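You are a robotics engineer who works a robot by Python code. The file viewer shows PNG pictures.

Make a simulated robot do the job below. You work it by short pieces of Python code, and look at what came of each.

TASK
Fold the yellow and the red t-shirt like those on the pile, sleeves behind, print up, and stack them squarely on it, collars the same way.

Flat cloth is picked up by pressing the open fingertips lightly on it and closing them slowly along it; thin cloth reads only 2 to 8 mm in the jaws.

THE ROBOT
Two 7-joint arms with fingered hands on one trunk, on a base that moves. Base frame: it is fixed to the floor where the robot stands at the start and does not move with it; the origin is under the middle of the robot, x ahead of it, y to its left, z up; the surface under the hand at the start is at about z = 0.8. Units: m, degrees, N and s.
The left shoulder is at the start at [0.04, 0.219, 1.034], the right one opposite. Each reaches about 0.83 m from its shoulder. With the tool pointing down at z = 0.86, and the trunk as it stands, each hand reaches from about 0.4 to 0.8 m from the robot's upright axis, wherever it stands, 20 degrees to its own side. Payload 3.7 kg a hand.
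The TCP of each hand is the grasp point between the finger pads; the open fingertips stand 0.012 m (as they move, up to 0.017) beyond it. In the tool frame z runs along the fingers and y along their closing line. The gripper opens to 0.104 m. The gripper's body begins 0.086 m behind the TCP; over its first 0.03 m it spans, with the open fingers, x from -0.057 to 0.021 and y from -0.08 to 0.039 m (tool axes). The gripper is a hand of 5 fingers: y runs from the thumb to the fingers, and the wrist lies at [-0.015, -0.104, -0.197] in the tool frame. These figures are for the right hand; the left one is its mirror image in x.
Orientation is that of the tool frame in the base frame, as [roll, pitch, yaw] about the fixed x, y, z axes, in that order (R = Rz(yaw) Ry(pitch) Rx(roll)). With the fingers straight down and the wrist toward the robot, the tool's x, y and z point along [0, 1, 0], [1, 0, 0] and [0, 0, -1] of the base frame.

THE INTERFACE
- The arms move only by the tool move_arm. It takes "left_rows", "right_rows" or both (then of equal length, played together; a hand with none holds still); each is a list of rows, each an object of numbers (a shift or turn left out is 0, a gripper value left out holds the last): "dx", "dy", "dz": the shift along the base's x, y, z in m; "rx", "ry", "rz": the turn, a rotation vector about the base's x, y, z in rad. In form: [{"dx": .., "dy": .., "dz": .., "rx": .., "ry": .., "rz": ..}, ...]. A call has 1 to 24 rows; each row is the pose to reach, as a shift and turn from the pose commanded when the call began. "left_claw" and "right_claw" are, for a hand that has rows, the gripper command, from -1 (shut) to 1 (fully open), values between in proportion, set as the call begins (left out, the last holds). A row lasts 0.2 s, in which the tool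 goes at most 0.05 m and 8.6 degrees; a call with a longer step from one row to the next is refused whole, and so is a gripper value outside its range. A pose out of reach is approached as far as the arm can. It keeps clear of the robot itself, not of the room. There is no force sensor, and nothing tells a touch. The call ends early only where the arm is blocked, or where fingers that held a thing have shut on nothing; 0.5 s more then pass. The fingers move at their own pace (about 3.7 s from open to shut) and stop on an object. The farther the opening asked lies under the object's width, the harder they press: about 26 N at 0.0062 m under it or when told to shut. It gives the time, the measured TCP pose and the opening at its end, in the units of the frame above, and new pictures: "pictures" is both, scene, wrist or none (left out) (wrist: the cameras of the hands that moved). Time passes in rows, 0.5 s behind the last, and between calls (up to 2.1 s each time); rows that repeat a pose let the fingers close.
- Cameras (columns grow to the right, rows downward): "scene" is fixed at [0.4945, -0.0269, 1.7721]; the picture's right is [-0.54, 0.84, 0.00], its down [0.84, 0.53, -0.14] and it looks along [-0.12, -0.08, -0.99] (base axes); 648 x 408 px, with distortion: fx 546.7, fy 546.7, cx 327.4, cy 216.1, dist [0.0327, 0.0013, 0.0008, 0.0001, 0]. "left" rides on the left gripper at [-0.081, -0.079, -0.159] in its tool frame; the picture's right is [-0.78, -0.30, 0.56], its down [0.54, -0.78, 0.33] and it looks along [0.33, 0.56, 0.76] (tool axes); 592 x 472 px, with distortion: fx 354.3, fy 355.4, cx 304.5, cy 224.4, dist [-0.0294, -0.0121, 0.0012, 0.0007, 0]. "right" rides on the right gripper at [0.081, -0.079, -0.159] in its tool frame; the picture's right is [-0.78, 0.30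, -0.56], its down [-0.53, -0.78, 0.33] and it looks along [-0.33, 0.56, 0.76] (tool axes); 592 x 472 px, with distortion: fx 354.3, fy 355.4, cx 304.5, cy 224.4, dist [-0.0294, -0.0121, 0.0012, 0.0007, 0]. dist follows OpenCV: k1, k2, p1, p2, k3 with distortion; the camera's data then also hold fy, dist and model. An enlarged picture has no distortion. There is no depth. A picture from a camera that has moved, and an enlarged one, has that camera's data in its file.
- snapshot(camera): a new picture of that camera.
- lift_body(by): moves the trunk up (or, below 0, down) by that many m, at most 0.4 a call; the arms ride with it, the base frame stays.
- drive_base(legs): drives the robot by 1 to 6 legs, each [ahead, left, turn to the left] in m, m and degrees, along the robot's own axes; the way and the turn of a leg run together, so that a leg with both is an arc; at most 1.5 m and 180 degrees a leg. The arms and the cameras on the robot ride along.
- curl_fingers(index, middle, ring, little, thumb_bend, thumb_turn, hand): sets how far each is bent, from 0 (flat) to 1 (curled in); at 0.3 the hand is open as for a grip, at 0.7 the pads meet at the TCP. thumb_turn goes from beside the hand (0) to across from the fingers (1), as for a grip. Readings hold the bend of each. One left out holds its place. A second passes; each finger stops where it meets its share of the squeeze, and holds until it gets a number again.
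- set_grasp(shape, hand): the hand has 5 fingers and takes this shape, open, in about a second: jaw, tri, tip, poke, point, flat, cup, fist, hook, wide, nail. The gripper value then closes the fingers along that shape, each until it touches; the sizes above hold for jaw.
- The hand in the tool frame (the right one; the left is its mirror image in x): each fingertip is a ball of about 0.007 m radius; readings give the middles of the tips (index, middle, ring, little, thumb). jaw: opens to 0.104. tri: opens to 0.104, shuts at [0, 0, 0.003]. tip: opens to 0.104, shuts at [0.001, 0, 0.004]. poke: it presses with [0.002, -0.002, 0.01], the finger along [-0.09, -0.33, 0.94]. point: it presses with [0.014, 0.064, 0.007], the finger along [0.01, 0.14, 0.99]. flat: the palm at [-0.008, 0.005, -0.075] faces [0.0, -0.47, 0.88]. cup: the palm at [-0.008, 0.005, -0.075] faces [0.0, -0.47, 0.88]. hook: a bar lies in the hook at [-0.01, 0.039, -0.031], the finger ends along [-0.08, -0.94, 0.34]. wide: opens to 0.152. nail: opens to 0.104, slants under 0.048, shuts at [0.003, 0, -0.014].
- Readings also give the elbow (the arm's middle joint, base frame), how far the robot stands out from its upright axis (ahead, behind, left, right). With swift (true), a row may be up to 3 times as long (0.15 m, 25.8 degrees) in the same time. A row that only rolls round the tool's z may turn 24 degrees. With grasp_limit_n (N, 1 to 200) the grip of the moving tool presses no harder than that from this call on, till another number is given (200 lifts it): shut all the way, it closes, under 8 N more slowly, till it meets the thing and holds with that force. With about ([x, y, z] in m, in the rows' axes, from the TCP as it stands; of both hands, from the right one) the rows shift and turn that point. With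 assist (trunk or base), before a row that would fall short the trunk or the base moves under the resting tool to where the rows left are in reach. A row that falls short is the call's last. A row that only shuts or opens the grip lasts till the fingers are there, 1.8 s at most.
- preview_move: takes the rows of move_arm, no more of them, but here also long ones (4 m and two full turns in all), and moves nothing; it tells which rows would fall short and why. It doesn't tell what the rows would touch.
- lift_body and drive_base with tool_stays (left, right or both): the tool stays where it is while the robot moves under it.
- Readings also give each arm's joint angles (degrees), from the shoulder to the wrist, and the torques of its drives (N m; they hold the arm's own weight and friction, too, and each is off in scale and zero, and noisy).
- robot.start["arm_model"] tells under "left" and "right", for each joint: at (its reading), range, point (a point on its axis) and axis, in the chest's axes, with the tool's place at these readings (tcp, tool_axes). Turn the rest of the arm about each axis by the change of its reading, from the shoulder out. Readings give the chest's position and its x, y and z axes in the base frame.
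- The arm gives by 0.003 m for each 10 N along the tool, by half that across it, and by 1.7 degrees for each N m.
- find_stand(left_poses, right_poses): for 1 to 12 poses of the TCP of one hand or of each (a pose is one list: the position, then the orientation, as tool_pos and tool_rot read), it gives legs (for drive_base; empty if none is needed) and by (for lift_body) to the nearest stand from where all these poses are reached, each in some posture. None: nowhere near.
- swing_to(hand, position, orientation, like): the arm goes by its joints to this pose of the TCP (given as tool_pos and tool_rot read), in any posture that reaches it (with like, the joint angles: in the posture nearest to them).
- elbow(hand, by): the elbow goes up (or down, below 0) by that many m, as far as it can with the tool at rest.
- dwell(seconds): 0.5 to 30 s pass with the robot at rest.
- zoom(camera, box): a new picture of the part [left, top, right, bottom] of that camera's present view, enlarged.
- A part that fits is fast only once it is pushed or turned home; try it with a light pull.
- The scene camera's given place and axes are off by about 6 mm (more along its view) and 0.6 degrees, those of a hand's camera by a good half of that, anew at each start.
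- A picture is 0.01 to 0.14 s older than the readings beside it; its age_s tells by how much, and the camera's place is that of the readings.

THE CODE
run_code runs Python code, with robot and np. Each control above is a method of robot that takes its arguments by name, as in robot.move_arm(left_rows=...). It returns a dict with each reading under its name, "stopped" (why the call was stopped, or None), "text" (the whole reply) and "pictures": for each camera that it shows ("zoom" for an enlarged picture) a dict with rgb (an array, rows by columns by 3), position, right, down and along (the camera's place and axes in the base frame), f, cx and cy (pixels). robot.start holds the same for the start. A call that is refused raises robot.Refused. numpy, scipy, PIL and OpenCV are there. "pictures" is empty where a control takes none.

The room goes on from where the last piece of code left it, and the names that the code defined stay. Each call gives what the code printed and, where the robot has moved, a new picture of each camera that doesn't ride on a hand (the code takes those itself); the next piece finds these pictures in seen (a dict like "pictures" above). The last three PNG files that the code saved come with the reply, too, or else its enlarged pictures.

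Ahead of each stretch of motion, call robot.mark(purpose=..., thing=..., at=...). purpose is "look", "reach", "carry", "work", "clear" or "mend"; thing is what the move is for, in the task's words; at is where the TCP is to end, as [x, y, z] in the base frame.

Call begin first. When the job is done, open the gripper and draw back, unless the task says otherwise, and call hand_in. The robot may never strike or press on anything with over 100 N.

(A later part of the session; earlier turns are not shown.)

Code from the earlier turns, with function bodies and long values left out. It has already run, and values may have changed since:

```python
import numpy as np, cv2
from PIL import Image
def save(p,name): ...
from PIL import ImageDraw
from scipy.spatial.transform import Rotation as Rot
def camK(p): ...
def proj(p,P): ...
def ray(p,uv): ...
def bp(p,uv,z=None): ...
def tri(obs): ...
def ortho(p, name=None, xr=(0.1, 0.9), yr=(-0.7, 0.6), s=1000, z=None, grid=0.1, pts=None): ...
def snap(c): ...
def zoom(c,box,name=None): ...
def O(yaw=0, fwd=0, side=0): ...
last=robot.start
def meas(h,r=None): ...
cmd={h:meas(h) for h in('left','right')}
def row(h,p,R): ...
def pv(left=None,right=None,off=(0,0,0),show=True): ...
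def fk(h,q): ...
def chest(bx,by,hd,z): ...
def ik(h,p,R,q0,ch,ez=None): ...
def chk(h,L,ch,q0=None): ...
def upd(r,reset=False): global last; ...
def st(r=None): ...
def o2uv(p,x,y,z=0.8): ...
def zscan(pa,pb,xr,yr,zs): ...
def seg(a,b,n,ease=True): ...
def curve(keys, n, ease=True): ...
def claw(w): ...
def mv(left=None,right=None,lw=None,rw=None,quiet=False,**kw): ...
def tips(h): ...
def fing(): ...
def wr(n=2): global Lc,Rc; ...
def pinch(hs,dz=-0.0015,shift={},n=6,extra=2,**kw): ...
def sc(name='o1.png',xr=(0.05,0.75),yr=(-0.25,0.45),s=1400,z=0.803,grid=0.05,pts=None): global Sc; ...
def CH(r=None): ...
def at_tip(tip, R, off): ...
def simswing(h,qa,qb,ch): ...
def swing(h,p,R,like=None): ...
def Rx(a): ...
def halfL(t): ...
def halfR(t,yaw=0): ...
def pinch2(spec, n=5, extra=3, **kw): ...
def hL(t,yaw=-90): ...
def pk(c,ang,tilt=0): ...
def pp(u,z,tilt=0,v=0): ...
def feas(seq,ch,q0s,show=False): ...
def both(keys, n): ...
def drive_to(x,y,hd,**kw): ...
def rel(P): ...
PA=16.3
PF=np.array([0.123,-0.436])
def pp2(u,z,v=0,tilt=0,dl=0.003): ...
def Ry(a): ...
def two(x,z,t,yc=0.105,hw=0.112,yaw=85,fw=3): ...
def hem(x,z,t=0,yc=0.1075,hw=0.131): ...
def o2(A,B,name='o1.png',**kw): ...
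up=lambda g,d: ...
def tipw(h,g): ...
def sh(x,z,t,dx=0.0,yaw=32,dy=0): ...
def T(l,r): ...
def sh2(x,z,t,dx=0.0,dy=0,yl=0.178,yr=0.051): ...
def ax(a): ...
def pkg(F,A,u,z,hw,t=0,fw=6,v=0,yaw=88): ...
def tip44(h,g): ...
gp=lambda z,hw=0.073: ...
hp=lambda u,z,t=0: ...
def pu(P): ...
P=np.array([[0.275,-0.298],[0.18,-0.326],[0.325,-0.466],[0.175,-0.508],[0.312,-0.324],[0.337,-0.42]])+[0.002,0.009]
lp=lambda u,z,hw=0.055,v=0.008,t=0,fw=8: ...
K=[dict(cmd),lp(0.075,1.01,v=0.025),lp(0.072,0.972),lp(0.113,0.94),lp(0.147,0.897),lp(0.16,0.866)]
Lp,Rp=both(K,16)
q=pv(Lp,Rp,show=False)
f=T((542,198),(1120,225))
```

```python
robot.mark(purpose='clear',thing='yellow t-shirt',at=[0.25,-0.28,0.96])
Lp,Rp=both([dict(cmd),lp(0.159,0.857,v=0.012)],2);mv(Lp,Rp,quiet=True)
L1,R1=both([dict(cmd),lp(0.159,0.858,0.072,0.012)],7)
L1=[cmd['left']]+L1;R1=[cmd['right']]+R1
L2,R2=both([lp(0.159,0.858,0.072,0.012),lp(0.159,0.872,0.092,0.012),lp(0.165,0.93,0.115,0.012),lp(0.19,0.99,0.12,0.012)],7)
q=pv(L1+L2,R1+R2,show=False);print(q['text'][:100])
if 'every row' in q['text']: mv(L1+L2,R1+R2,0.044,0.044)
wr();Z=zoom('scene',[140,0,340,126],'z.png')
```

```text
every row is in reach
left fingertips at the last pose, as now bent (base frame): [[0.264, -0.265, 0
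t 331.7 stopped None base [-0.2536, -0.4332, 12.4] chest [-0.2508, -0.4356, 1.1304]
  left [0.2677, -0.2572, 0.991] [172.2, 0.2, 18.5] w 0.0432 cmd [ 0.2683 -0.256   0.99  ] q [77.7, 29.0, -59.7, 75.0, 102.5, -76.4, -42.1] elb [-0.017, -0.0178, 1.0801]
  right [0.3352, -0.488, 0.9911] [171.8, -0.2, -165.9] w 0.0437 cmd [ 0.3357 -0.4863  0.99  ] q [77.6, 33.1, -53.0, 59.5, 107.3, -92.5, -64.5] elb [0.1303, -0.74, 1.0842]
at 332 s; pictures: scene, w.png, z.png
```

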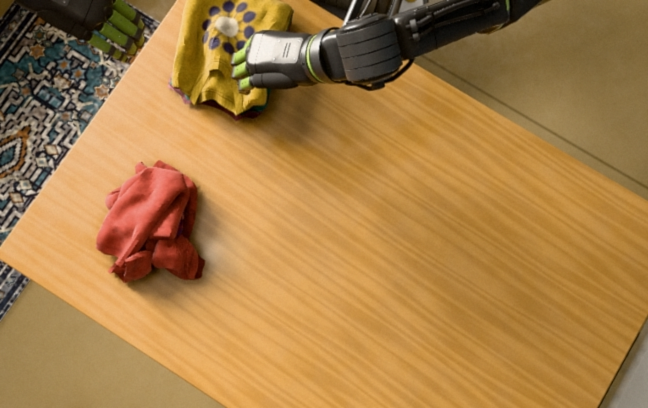

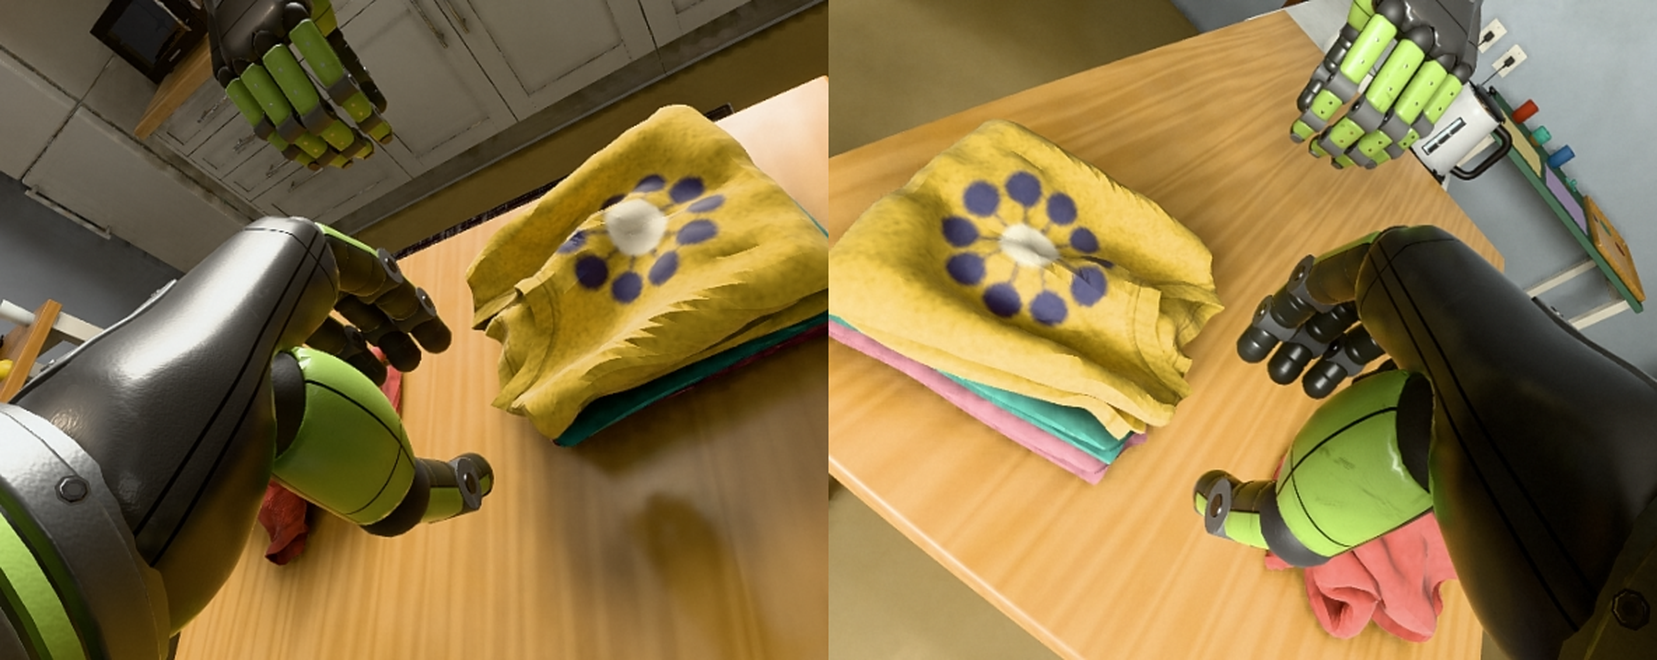

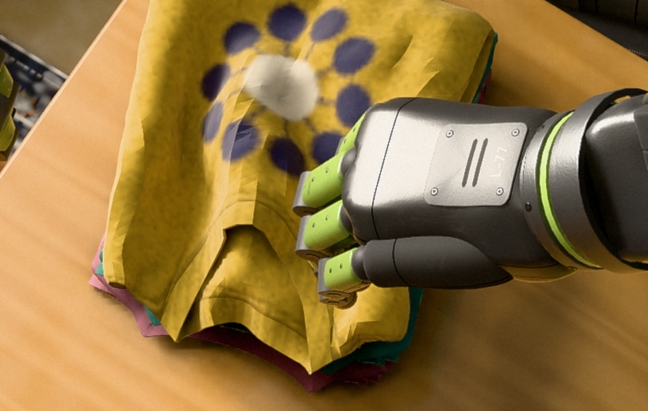

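```python
zl=zoom('left',[310,60,592,330],'zl.png');zr=zoom('right',[0,70,320,360],'zr.png')
for n,l,r in(('flower',(635,226),(1027,244)),('collar front',(545,280),(1140,287)),('rcollar',(473,325),(1190,390)),('lcollar',(492,404),(1222,308)),('fold R',(690,108),(850,215))):
    f=T(l,r);print(n,f,pu(f[0]))
Z=zoom('scene',[70,140,240,300],'z.png')
```

```text
flower (array([ 0.2011, -0.4111,  0.8608]), [0.0024, 0.0024]) [[0.0819 0.002 ]]
collar front (array([ 0.2661, -0.3831,  0.8723]), [0.0016, 0.0016]) [[0.1522 0.0106]]
rcollar (array([ 0.3448, -0.3905,  0.8354]), [0.0007, 0.0007]) [[ 0.2257 -0.0186]]
lcollar (array([ 0.324 , -0.3155,  0.8449]), [0.0008, 0.0008]) [[0.2267 0.0592]]
fold R (array([ 0.1465, -0.4813,  0.8741]), [0.0049, 0.0049]) [[ 0.0098 -0.0501]]
at 332 s; pictures: zl.png, zr.png, z.png
```

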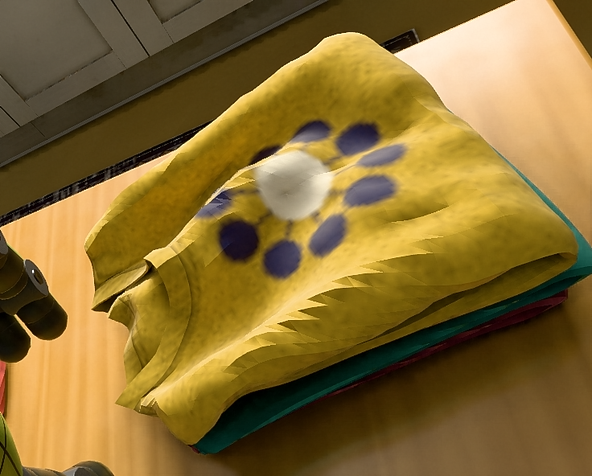

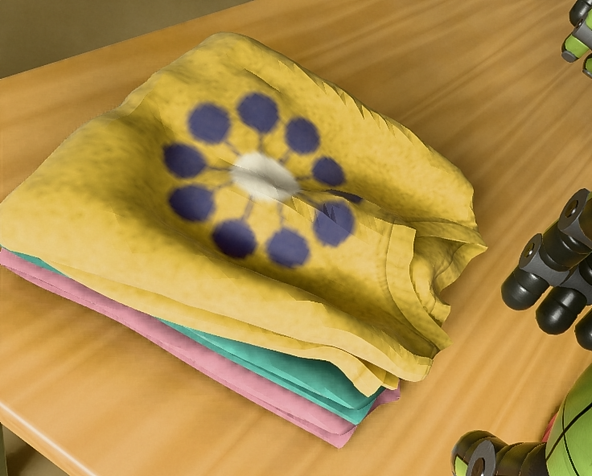

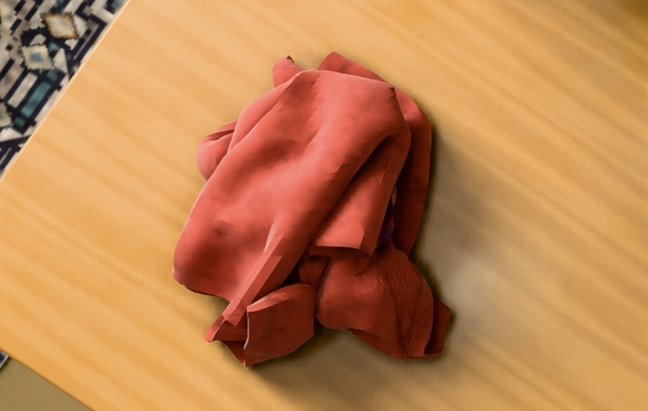

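```python
robot.mark(purpose='work',thing='yellow t-shirt',at=[0.25,-0.31,0.853])
sp=lambda u,z,hw,fw=1: lp(u,z,hw,0.011,0,fw)
K=[dict(cmd),sp(0.155,0.90,0.074),sp(0.152,0.851,0.07)]
L1,R1=both(K,7);L2,R2=both([sp(0.152,0.851,0.07),sp(0.152,0.851,0.082)],3)
L3,R3=both([sp(0.152,0.851,0.082),sp(0.152,0.885,0.086),lp(0.21,0.985,0.12,0.03)],6)
q=pv(L1+L2+L3,R1+R2+R3,show=False);print(q['text'][:100])
if 'every row' in q['text']: mv(L1+L2+L3,R1+R2+R3)
wr();Z=zoom('scene',[140,0,340,126],'z.png')
```

```text
every row is in reach
left fingertips at the last pose, as now bent (base frame): [[0.285, -0.264, 0
t 335.5 stopped None base [-0.2536, -0.4332, 12.3] chest [-0.2508, -0.4354, 1.1296]
  left [0.2813, -0.2339, 0.9858] [172.1, -0.1, 18.3] w 0.0435 cmd [ 0.2825 -0.2331  0.985 ] q [78.3, 28.8, -59.8, 69.1, 104.0, -77.8, -47.7] elb [-0.016, -0.0181, 1.0821]
  right [0.3493, -0.4649, 0.9865] [172.1, -0.1, -165.7] w 0.0435 cmd [ 0.3498 -0.4634  0.985 ] q [79.2, 27.7, -53.1, 52.5, 104.9, -92.6, -66.9] elb [0.1391, -0.711, 1.088]
at 336 s; pictures: scene, w.png, z.png
```

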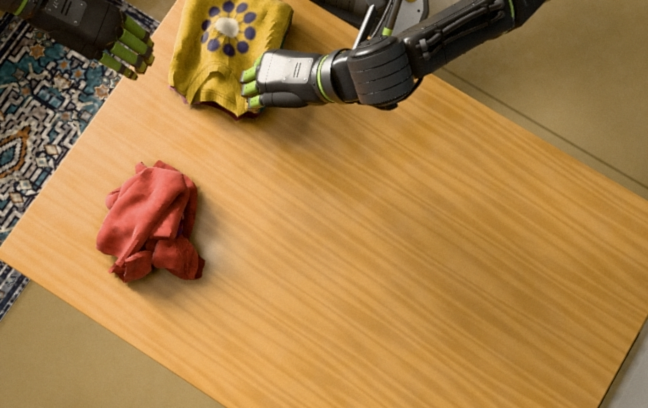

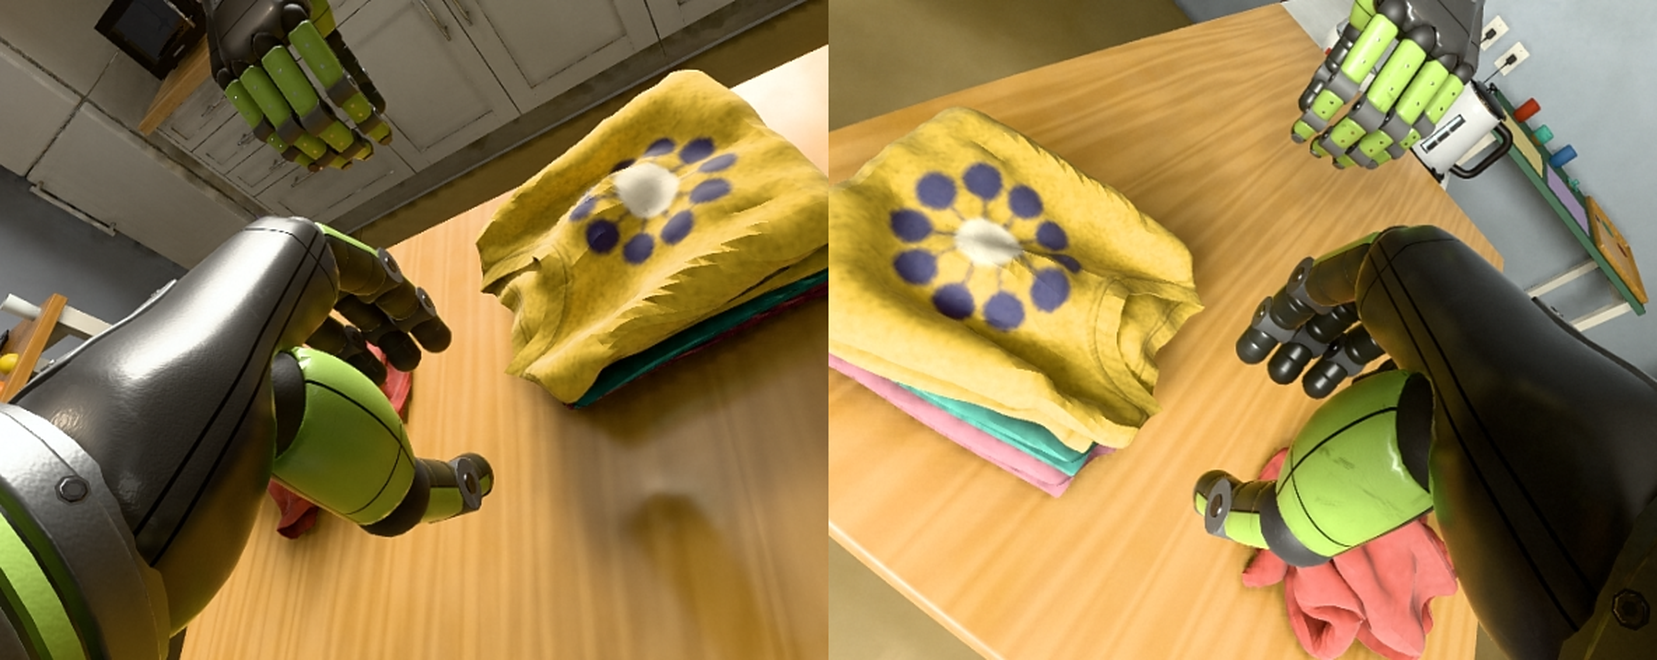

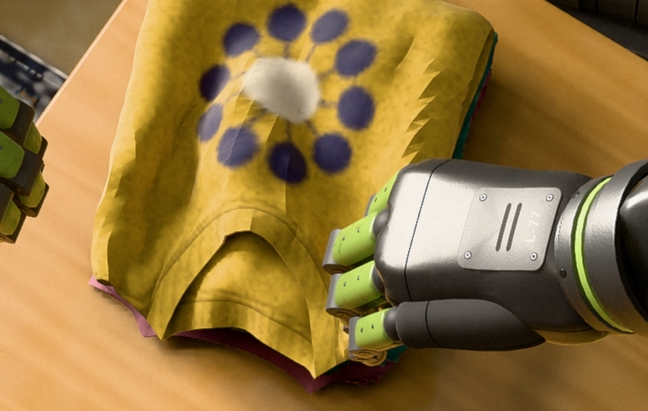

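```python
Za=zoom('scene',[88,150,216,231]);Zb=zoom('scene',[88,210,216,291])
a=ortho(Za,xr=(0.43,0.70),yr=(-0.48,-0.2),s=3800,z=0.84);b=ortho(Zb,xr=(0.43,0.70),yr=(-0.48,-0.2),s=3800,z=0.84)
m=(b.sum(2)>0)[...,None];c=np.where(m,b,a);g=np.clip((c/255.)**0.75*255,0,255).astype(np.uint8)
I=Image.fromarray(g);D=ImageDraw.Draw(I,'RGBA')
for x in np.arange(0.45,0.7,0.05): D.text((2,(0.70-x)*3800),'x%.2f'%x,fill=(0,0,0,255));D.line([(0,(0.70-x)*3800),(1064,(0.70-x)*3800)],fill=(0,0,255,60))
for y in np.arange(-0.45,-0.2,0.05): D.text(((-0.2-y)*3800,2),'y%.2f'%y,fill=(0,0,0,255));D.line([((-0.2-y)*3800,0),((-0.2-y)*3800,1026)],fill=(0,0,255,60))
I.save('o1.png')
zr=zoom('right',[280,300,480,472],'zr.png')
```

```text
at 336 s; pictures: o1.png, zr.png
```

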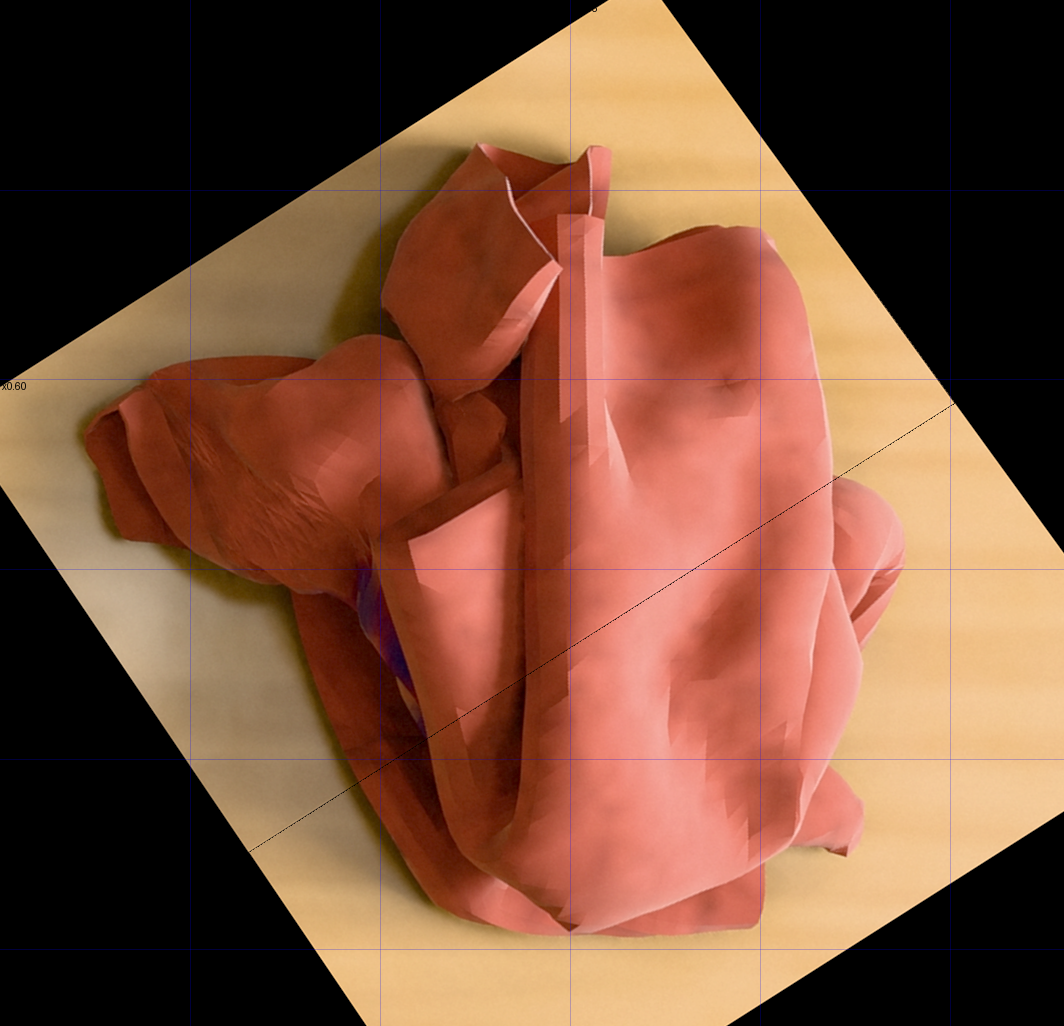

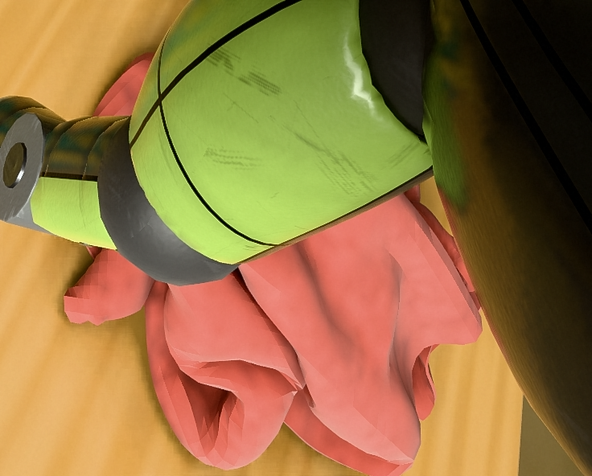

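```python
robot.mark(purpose='reach',thing='red t-shirt',at=[0.55,-0.2,0.98])
def drive_via(pts,**kw):
    bx,by,h0=last['robot x, y, heading'];legs=[]
    for x,y,hd in pts:
        th=np.radians(hd-h0);d=Rot.from_euler('z',-(np.radians(h0)+th/2)).apply([x-bx,y-by,0]);k=1 if abs(th)<1e-3 else (th/2)/np.sin(th/2)
        legs.append([float(d[0]*k),float(d[1]*k),float(hd-h0)]);bx,by,h0=x,y,hd
    r=robot.drive_base(legs=legs,**kw);upd(r,True);st();return r
drive_via([(-0.21,-0.29,6),(-0.06,-0.22,0)])
wr()
```

```text
t 338.7 stopped None base [-0.0579, -0.2228, 0.1] chest [-0.0563, -0.2223, 1.1296]
  left [0.5062, -0.1389, 0.9854] [172.2, -0.1, 6.1] w 0.0435 cmd [ 0.5062 -0.1389  0.9854] q [78.4, 28.8, -59.9, 69.2, 104.0, -77.8, -47.6] elb [0.2618, 0.1349, 1.0819]
  right [0.5237, -0.3786, 0.986] [171.9, 0.0, -177.9] w 0.0432 cmd [ 0.5237 -0.3786  0.986 ] q [79.0, 27.8, -53.0, 52.7, 104.9, -92.4, -66.9] elb [0.265, -0.5749, 1.0871]
at 339 s; pictures: scene, w.png
```

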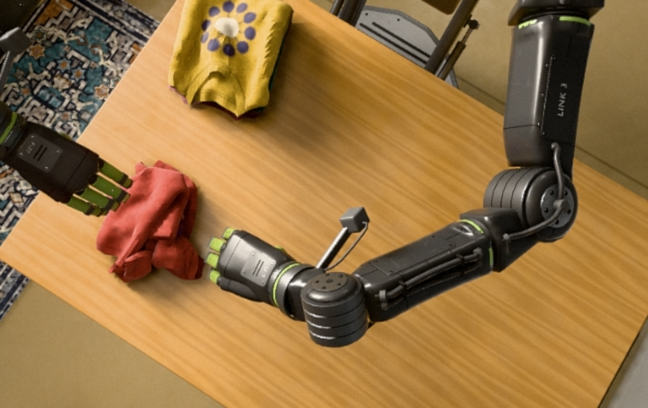

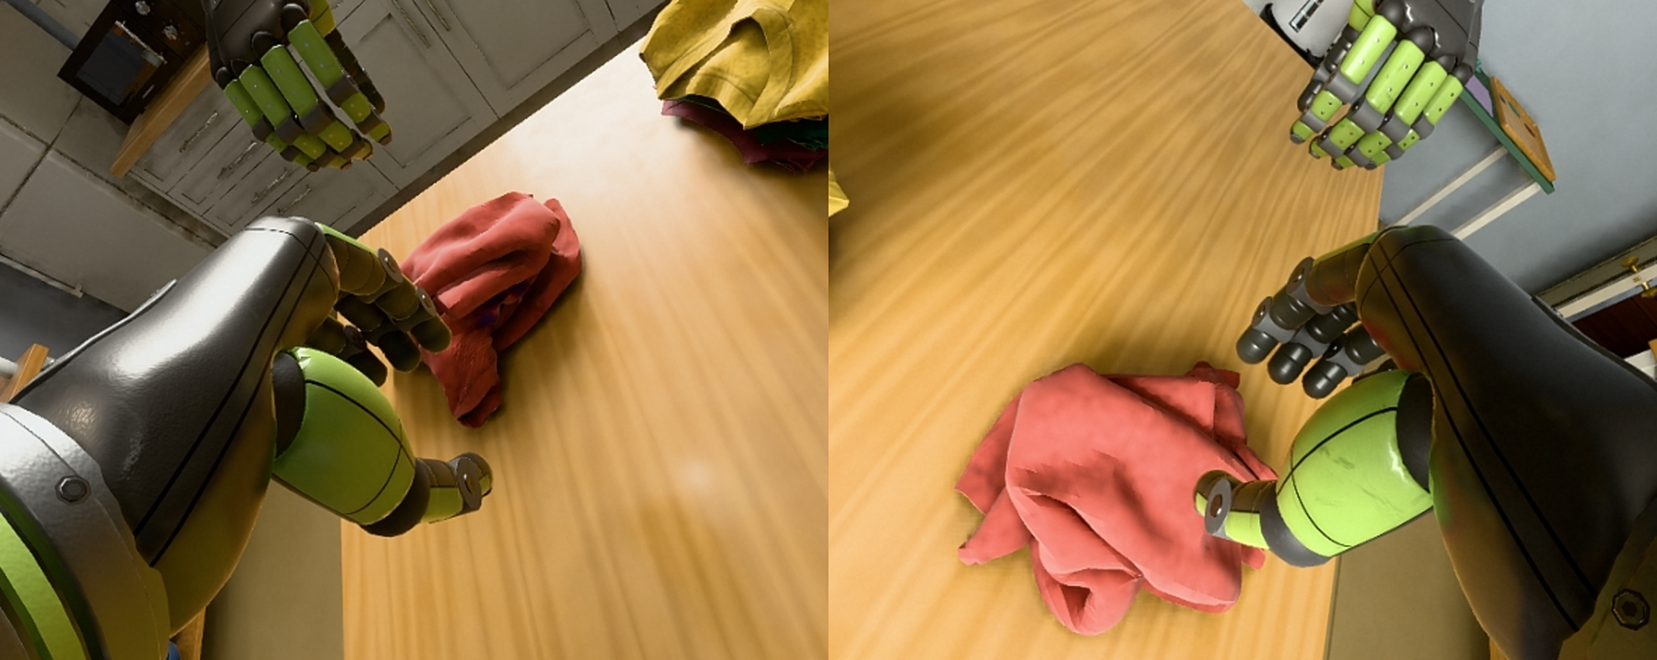

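```python
def gz(c,box,name,g=0.7,sc_=1.6):
    p=zoom(c,box);im=np.clip((p['rgb']/255.)**g*255,0,255).astype(np.uint8);I=Image.fromarray(im);I.resize((int(I.width*sc_),int(I.height*sc_)),Image.LANCZOS).save(name);return p
zl=gz('left',[250,130,450,310],'zl.png',0.6)
zr=gz('right',[80,240,340,460],'zr.png',1.2)
print(zl['rgb'].shape,zr['rgb'].shape)
```

```text
(476, 592, 3) (476, 592, 3)
at 339 s; pictures: zl.png, zr.png
```

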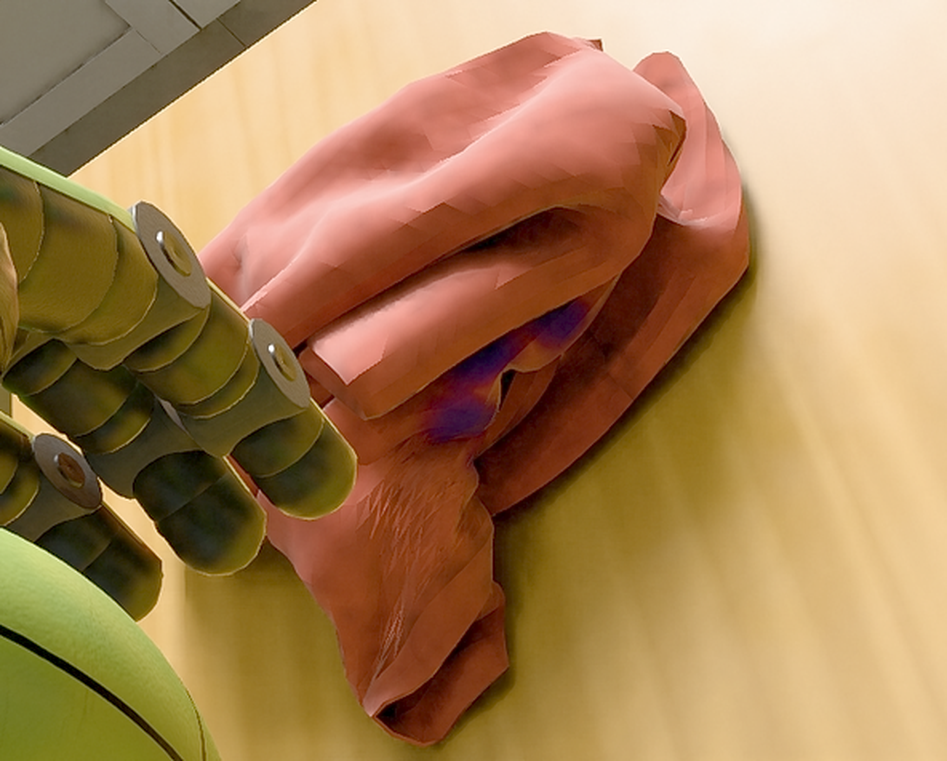

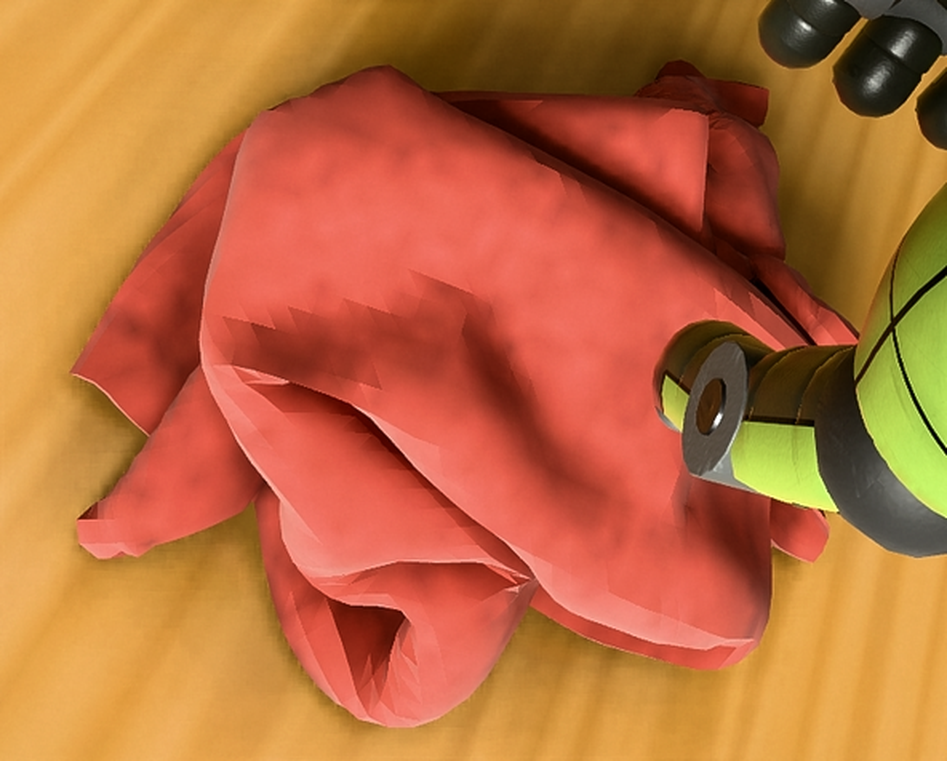

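```python
def gz2(c,box,name,sc_=1.6,clip=3):
    p=zoom(c,box);lab=cv2.cvtColor(np.ascontiguousarray(p['rgb']),cv2.COLOR_RGB2LAB);lab[...,0]=cv2.createCLAHE(clip,(3,3)).apply(lab[...,0]);I=Image.fromarray(cv2.cvtColor(lab,cv2.COLOR_LAB2RGB));I.resize((int(I.width*sc_),int(I.height*sc_)),Image.LANCZOS).save(name);return p
z1=gz2('right',[80,310,190,420],'z1.png')
z2=gz2('scene',[110,150,218,218],'z2.png')
z3=gz2('scene',[100,225,208,293],'z3.png')
```

```text
at 339 s; pictures: z1.png, z2.png, z3.png
```

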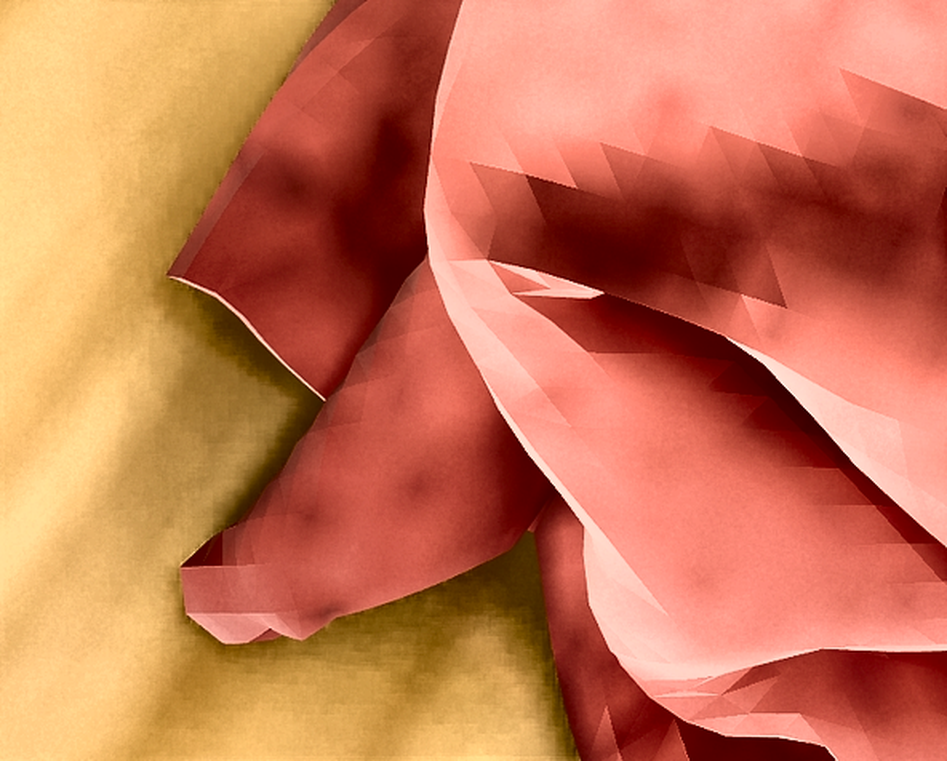

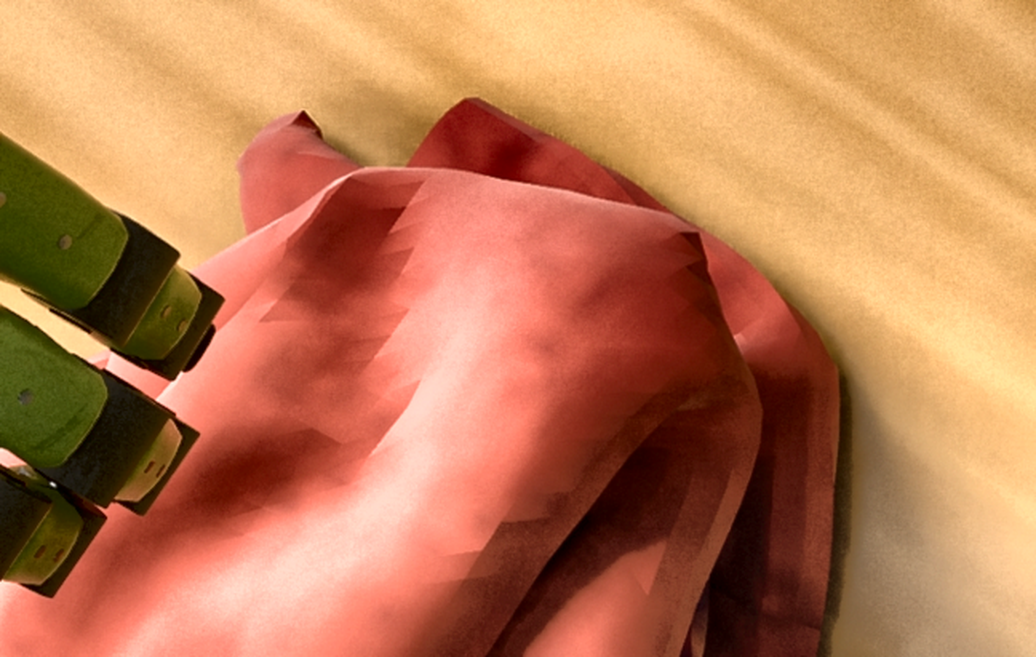

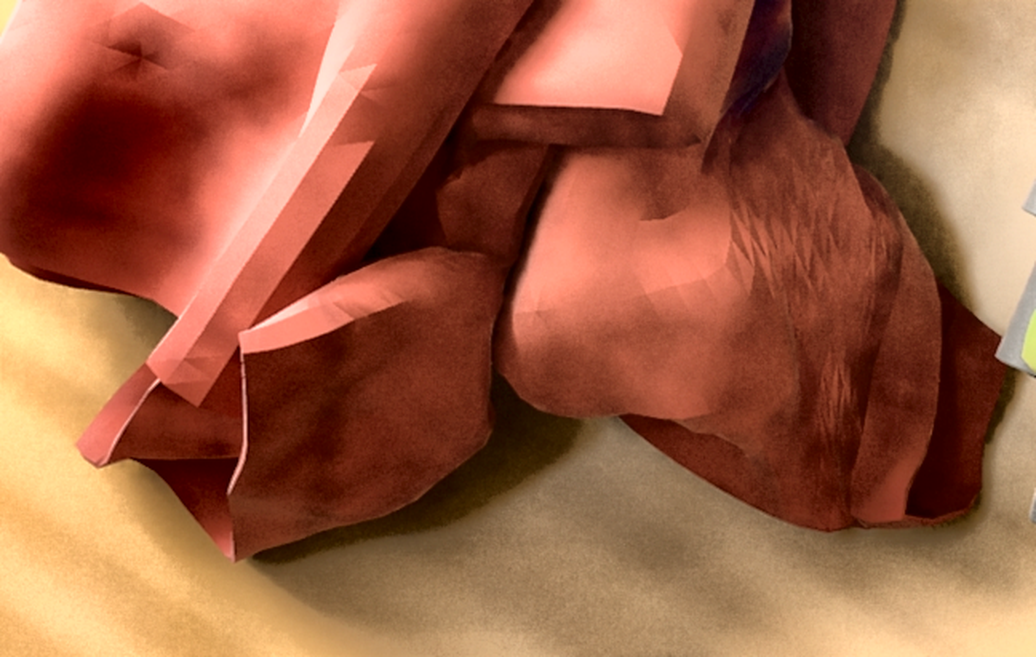

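```python
k=1.6
print('C1 top',tri([(zl,np.array((348,386))/k),(zr,np.array((707,113))/k),(z3,np.array((660,113))/k)]))
print('C1 low',tri([(zl,np.array((372,417))/k),(z3,np.array((700,148))/k)]))
print('C1 inner',tri([(zl,np.array((310,347))/k),(z3,np.array((490,104))/k)]))
print('peak',tri([(zl,np.array((684,118))/k),(z2,np.array((697,233))/k)]))
print('collar pt',tri([(zl,np.array((368,712))/k),(z3,np.array((860,525))/k)]))
print('cuff corner',tri([(zr,np.array((73,374))/k),(z2,np.array((470,98))/k)]))
print('small',tri([(zr,np.array((78,520))/k),(z2,np.array((304,112))/k)]))
print('far corner',tri([(zr,np.array((755,642))/k),(z3,np.array((3,255))/k)]))
```

```text
C1 top (array([ 0.5569, -0.2935,  0.8615]), [0.0063, 0.0033, 0.0074])
C1 low (array([ 0.5617, -0.2978,  0.8335]), [0.0033, 0.0033])
C1 inner (array([ 0.576 , -0.3333,  0.8336]), [0.0042, 0.0042])
peak (array([ 0.4564, -0.3603,  0.8068]), [0.0031, 0.0031])
collar pt (array([ 0.6075, -0.2447,  0.7843]), [0.0055, 0.0055])
cuff corner (array([ 0.4559, -0.4093,  0.8134]), [0.0006, 0.0006])
small (array([ 0.4743, -0.434 ,  0.8128]), [0.0003, 0.0003])
far corner (array([ 0.6438, -0.3991,  0.8205]), [0.0007, 0.0007])
at 339 s; pictures: none, as the robot has not moved
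```

```python
def fixs(p):
    q=dict(p);q['position']=np.array(p['position'])+[0.002,0.009,0];return q
print('C1 top',tri([(zl,np.array((348,386))/k),(zr,np.array((707,113))/k),(fixs(z3),np.array((660,113))/k)]))
print('C1 low',tri([(zl,np.array((372,417))/k),(fixs(z3),np.array((700,148))/k)]))
print('C1 inner',tri([(zl,np.array((310,347))/k),(fixs(z3),np.array((490,104))/k)]))
robot.mark(purpose='reach',thing='red t-shirt',at=[0.548,-0.3,0.845])
A={'left':(np.array([0.546,-0.292,0.905]),O(-70,3)),'right':(np.array([0.535,-0.475,0.985]),O(62,3))}
Lp,Rp=both([dict(cmd),{'left':(np.array([0.53,-0.23,0.96]),O(-76,5)),'right':(np.array([0.53,-0.45,0.99]),O(75,5))},A],8);q=pv(Lp,Rp,show=False);print(q['text'][:100])
if 'every row' in q['text']: mv(Lp,Rp,0.04,0.036)
wr()
```

```text
C1 top (array([ 0.5581, -0.2901,  0.8595]), [0.0027, 0.0019, 0.0026])
C1 low (array([ 0.5605, -0.2889,  0.8411]), [0.0002, 0.0002])
C1 inner (array([ 0.5747, -0.3243,  0.8405]), [0.0007, 0.0007])
every row is in reach
left fingertips at the last pose, as now bent (base frame): [[0.55, -0.322, 0.
t 340.8 stopped None base [-0.058, -0.2228, 0.1] chest [-0.0568, -0.2239, 1.1292]
  left [0.5459, -0.293, 0.9047] [177.0, 0.0, 20.0] w 0.0405 cmd [ 0.546 -0.292  0.905] q [78.1, 5.1, -70.2, 51.6, 88.4, -61.3, -30.9] elb [0.2911, 0.0071, 1.0709]
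  right [0.5344, -0.4758, 0.9847] [177.1, 0.1, 152.2] w 0.037 cmd [ 0.535 -0.475  0.985] q [75.8, 42.5, -52.0, 66.6, 95.4, -81.4, -42.6] elb [0.22, -0.6439, 1.082]
at 341 s; pictures: scene, w.png
```

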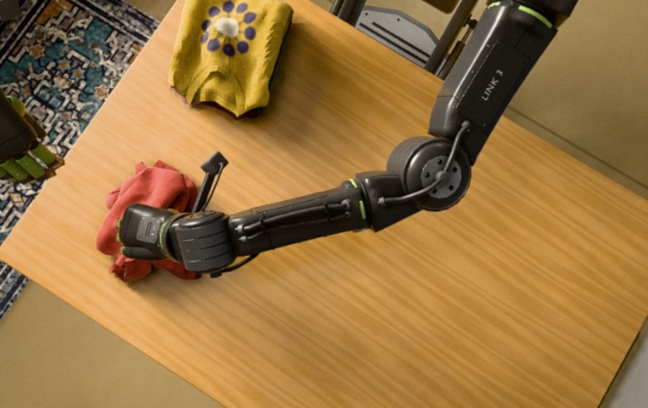

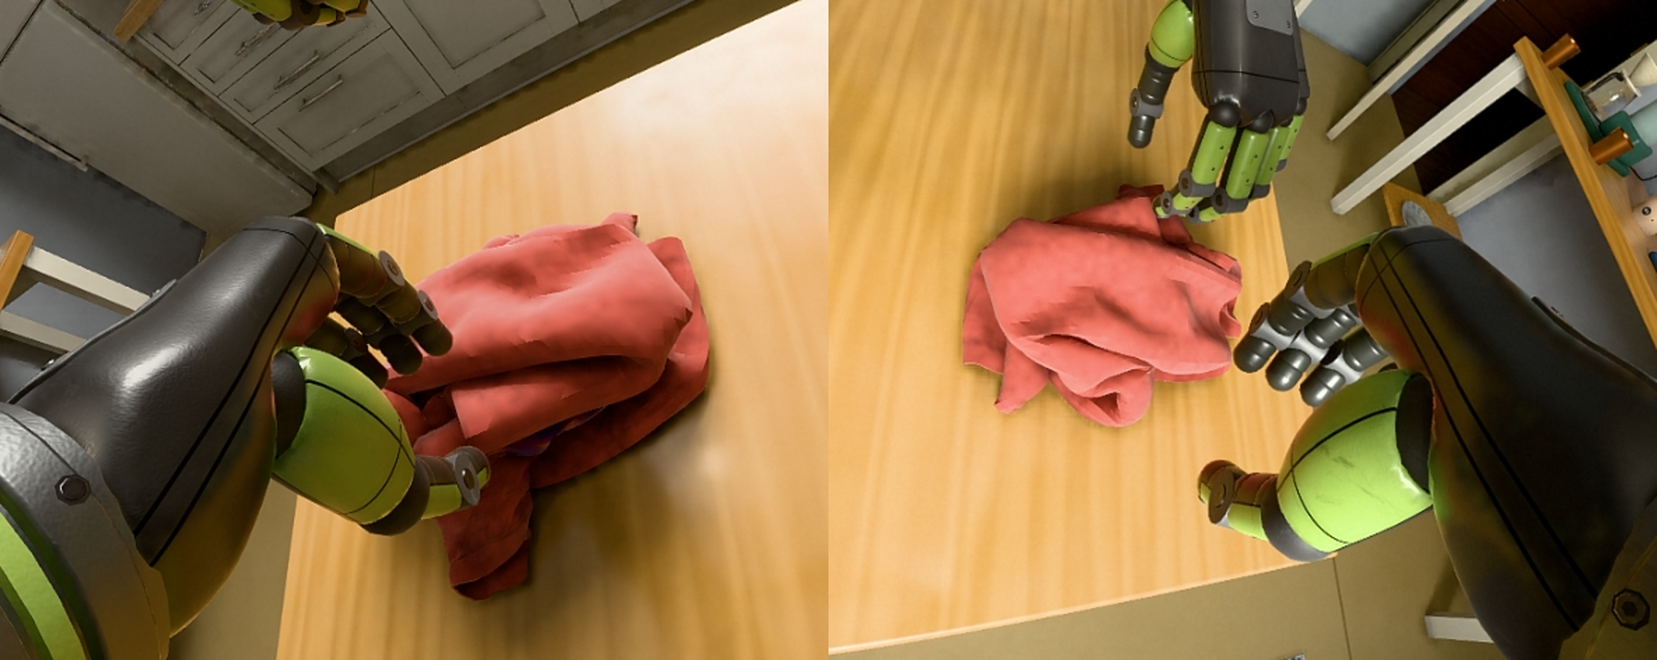

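```python
zl2=zoom('left',[260,220,480,396]);zr2=gz2('right',[190,110,320,280],'zr.png',clip=2)
def marks(p,pts,name,g=0.7,sc_=1.8):
    im=np.clip((p['rgb']/255.)**g*255,0,255).astype(np.uint8);I=Image.fromarray(im);I=I.resize((int(I.width*sc_),int(I.height*sc_)),Image.LANCZOS);D=ImageDraw.Draw(I)
    if len(pts):
      for u,v in proj(p,np.array(pts))*sc_: D.ellipse([u-5,v-5,u+5,v+5],outline=(0,255,255),width=2)
    I.save(name)
g=(np.array([0.543,-0.297,0.843]),O(-70,3));marks(zl2,tipw('left',g),'zl.png');print(np.round(tipw('left',g),3))
```

```text
[[ 0.546 -0.325  0.84 ]
 [ 0.563 -0.319  0.841]
 [ 0.579 -0.312  0.844]
 [ 0.592 -0.31   0.856]
 [ 0.534 -0.272  0.838]]
at 341 s; pictures: zr.png, zl.png
```

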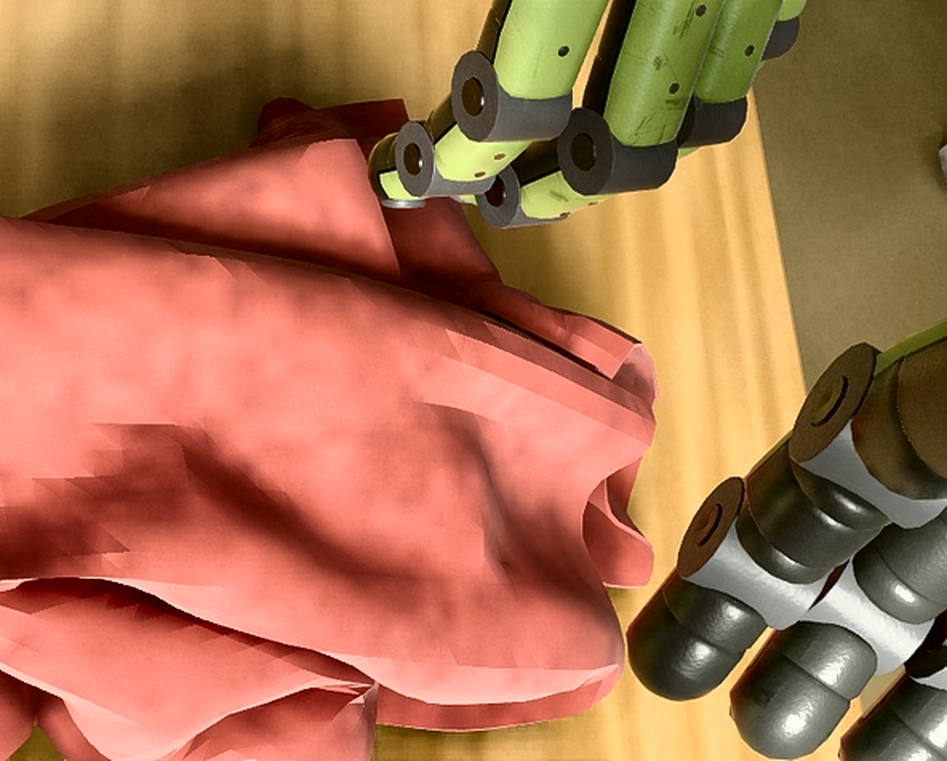

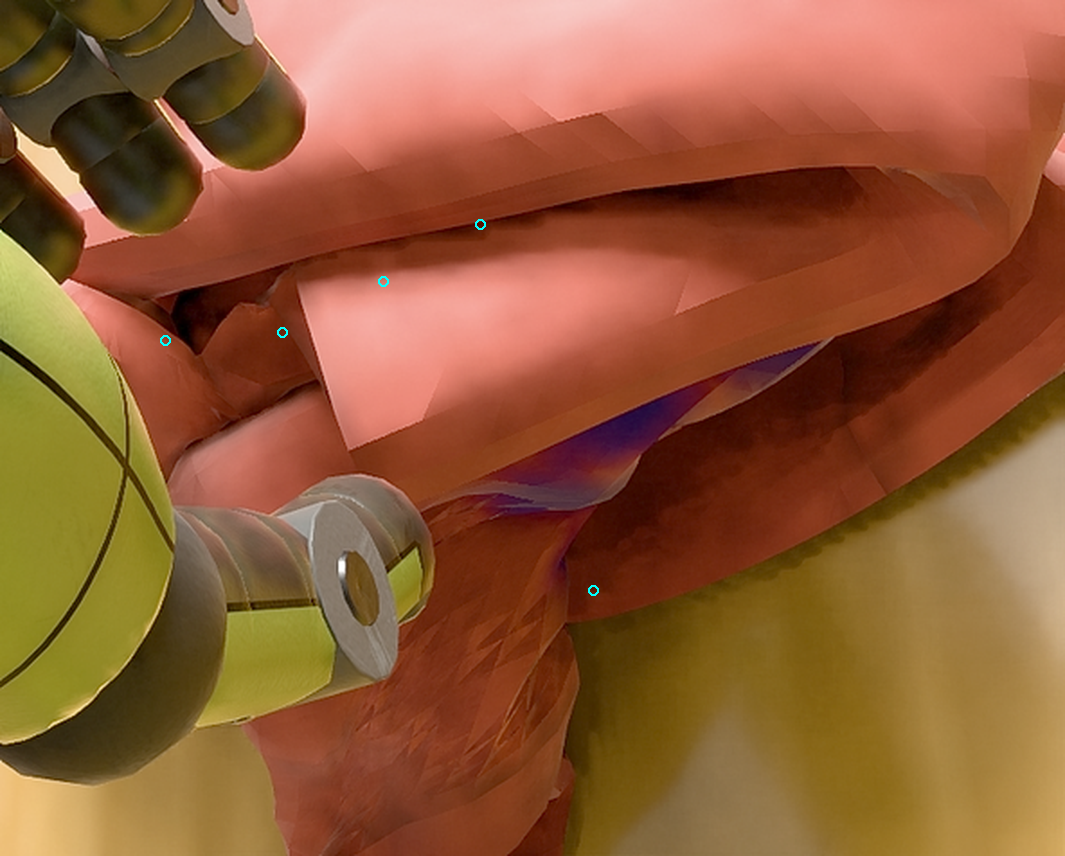

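```python
g=(np.array([0.544,-0.295,0.848]),O(-70,3))
mv(seg(cmd['left'],g,4),None,quiet=True)
robot.mark(purpose='work',thing='red t-shirt',at=[0.53,-0.24,0.92])
pinch2({'left':(0,0.006)},6,3);print(tips('left'))
mv(curve([cmd['left'],(np.array([0.541,-0.285,0.885]),O(-72,3)),(np.array([0.53,-0.24,0.92]),O(-76,3))],5),None);wr()
```

```text
t 344.4 stopped None base [-0.058, -0.2228, 0.1] chest [-0.0568, -0.224, 1.1292]
  left [0.546, -0.3014, 0.8474] [177.0, 0.0, 19.9] w 0.0 cmd [ 0.5461 -0.3006  0.848 ] q [72.8, 2.4, -70.3, 46.8, 86.5, -56.9, -35.5] elb [0.285, -0.0079, 1.043]
  right [0.5345, -0.4759, 0.9848] [177.0, 0.0, 152.0] w 0.037 cmd [ 0.535 -0.475  0.985] q [75.8, 42.4, -51.9, 66.6, 95.4, -81.4, -42.4] elb [0.22, -0.6439, 1.082]
[[ 0.5406 -0.3084  0.8425]
 [ 0.558  -0.3003  0.843 ]
 [ 0.5722 -0.2922  0.8474]
 [ 0.5866 -0.288   0.8591]
 [ 0.5411 -0.2908  0.843 ]]
t 346.0 stopped None base [-0.058, -0.2228, 0.1] chest [-0.0571, -0.2231, 1.1297]
  left [0.5297, -0.2396, 0.9202] [177.0, -0.1, 14.2] w 0.0 cmd [ 0.53 -0.24  0.92] q [77.2, 14.0, -67.5, 60.6, 92.0, -66.8, -36.4] elb [0.2849, 0.0561, 1.0692]
  right [0.5343, -0.4754, 0.9849] [177.0, 0.0, 152.0] w 0.037 cmd [ 0.535 -0.475  0.985] q [75.7, 42.5, -51.9, 66.6, 95.4, -81.3, -42.5] elb [0.22, -0.6439, 1.082]
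at 347 s; pictures: scene, w.png
```

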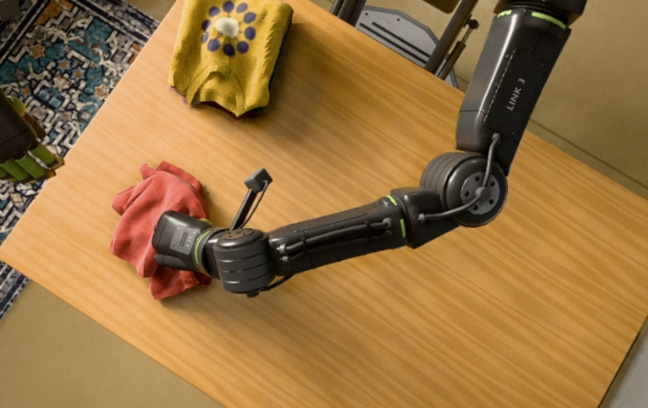

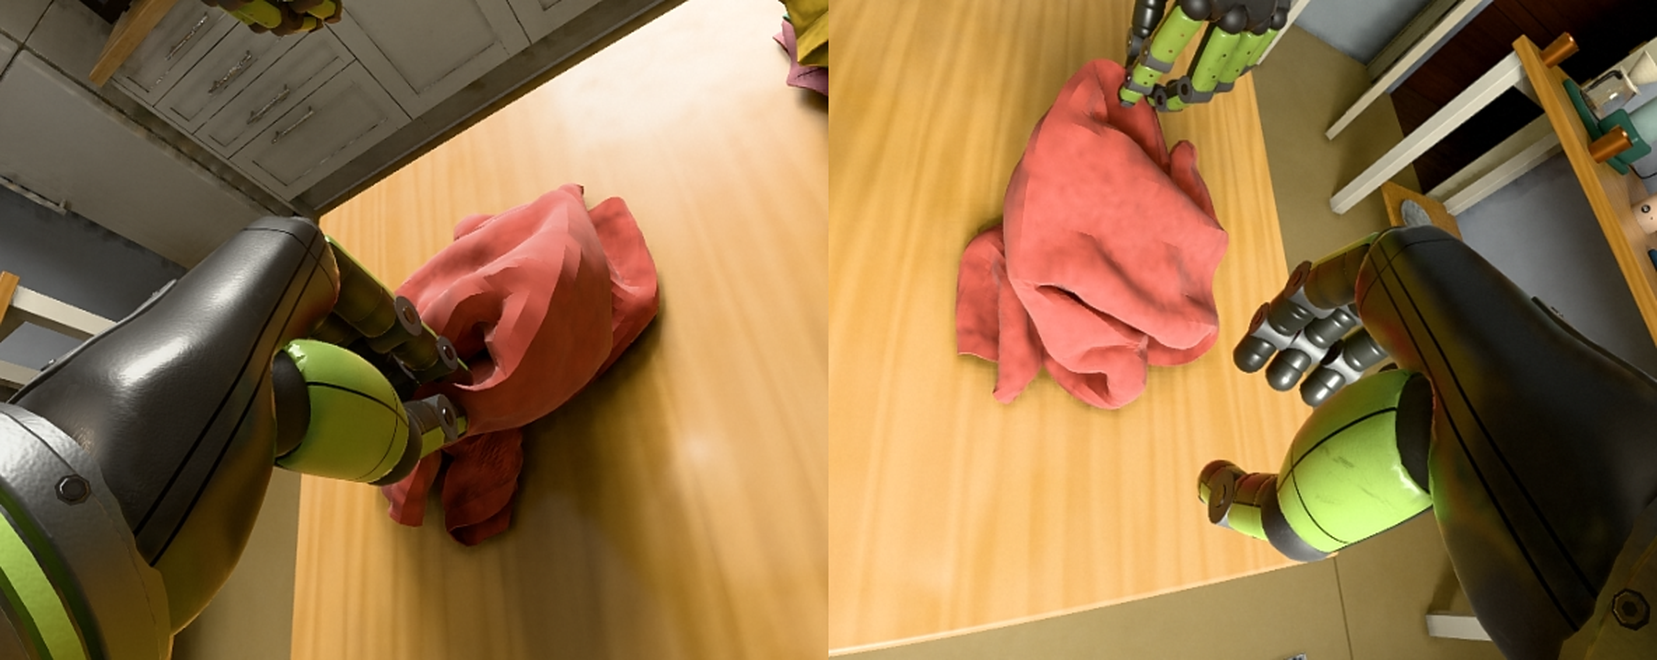

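```python
z1=gz2('scene',[90,190,250,310],'z1.png',clip=2)
z2=gz2('left',[240,230,440,400],'z2.png',clip=3)
z3=gz2('right',[140,20,340,300],'z3.png',clip=2)
```

```text
at 347 s; pictures: z1.png, z2.png, z3.png
```

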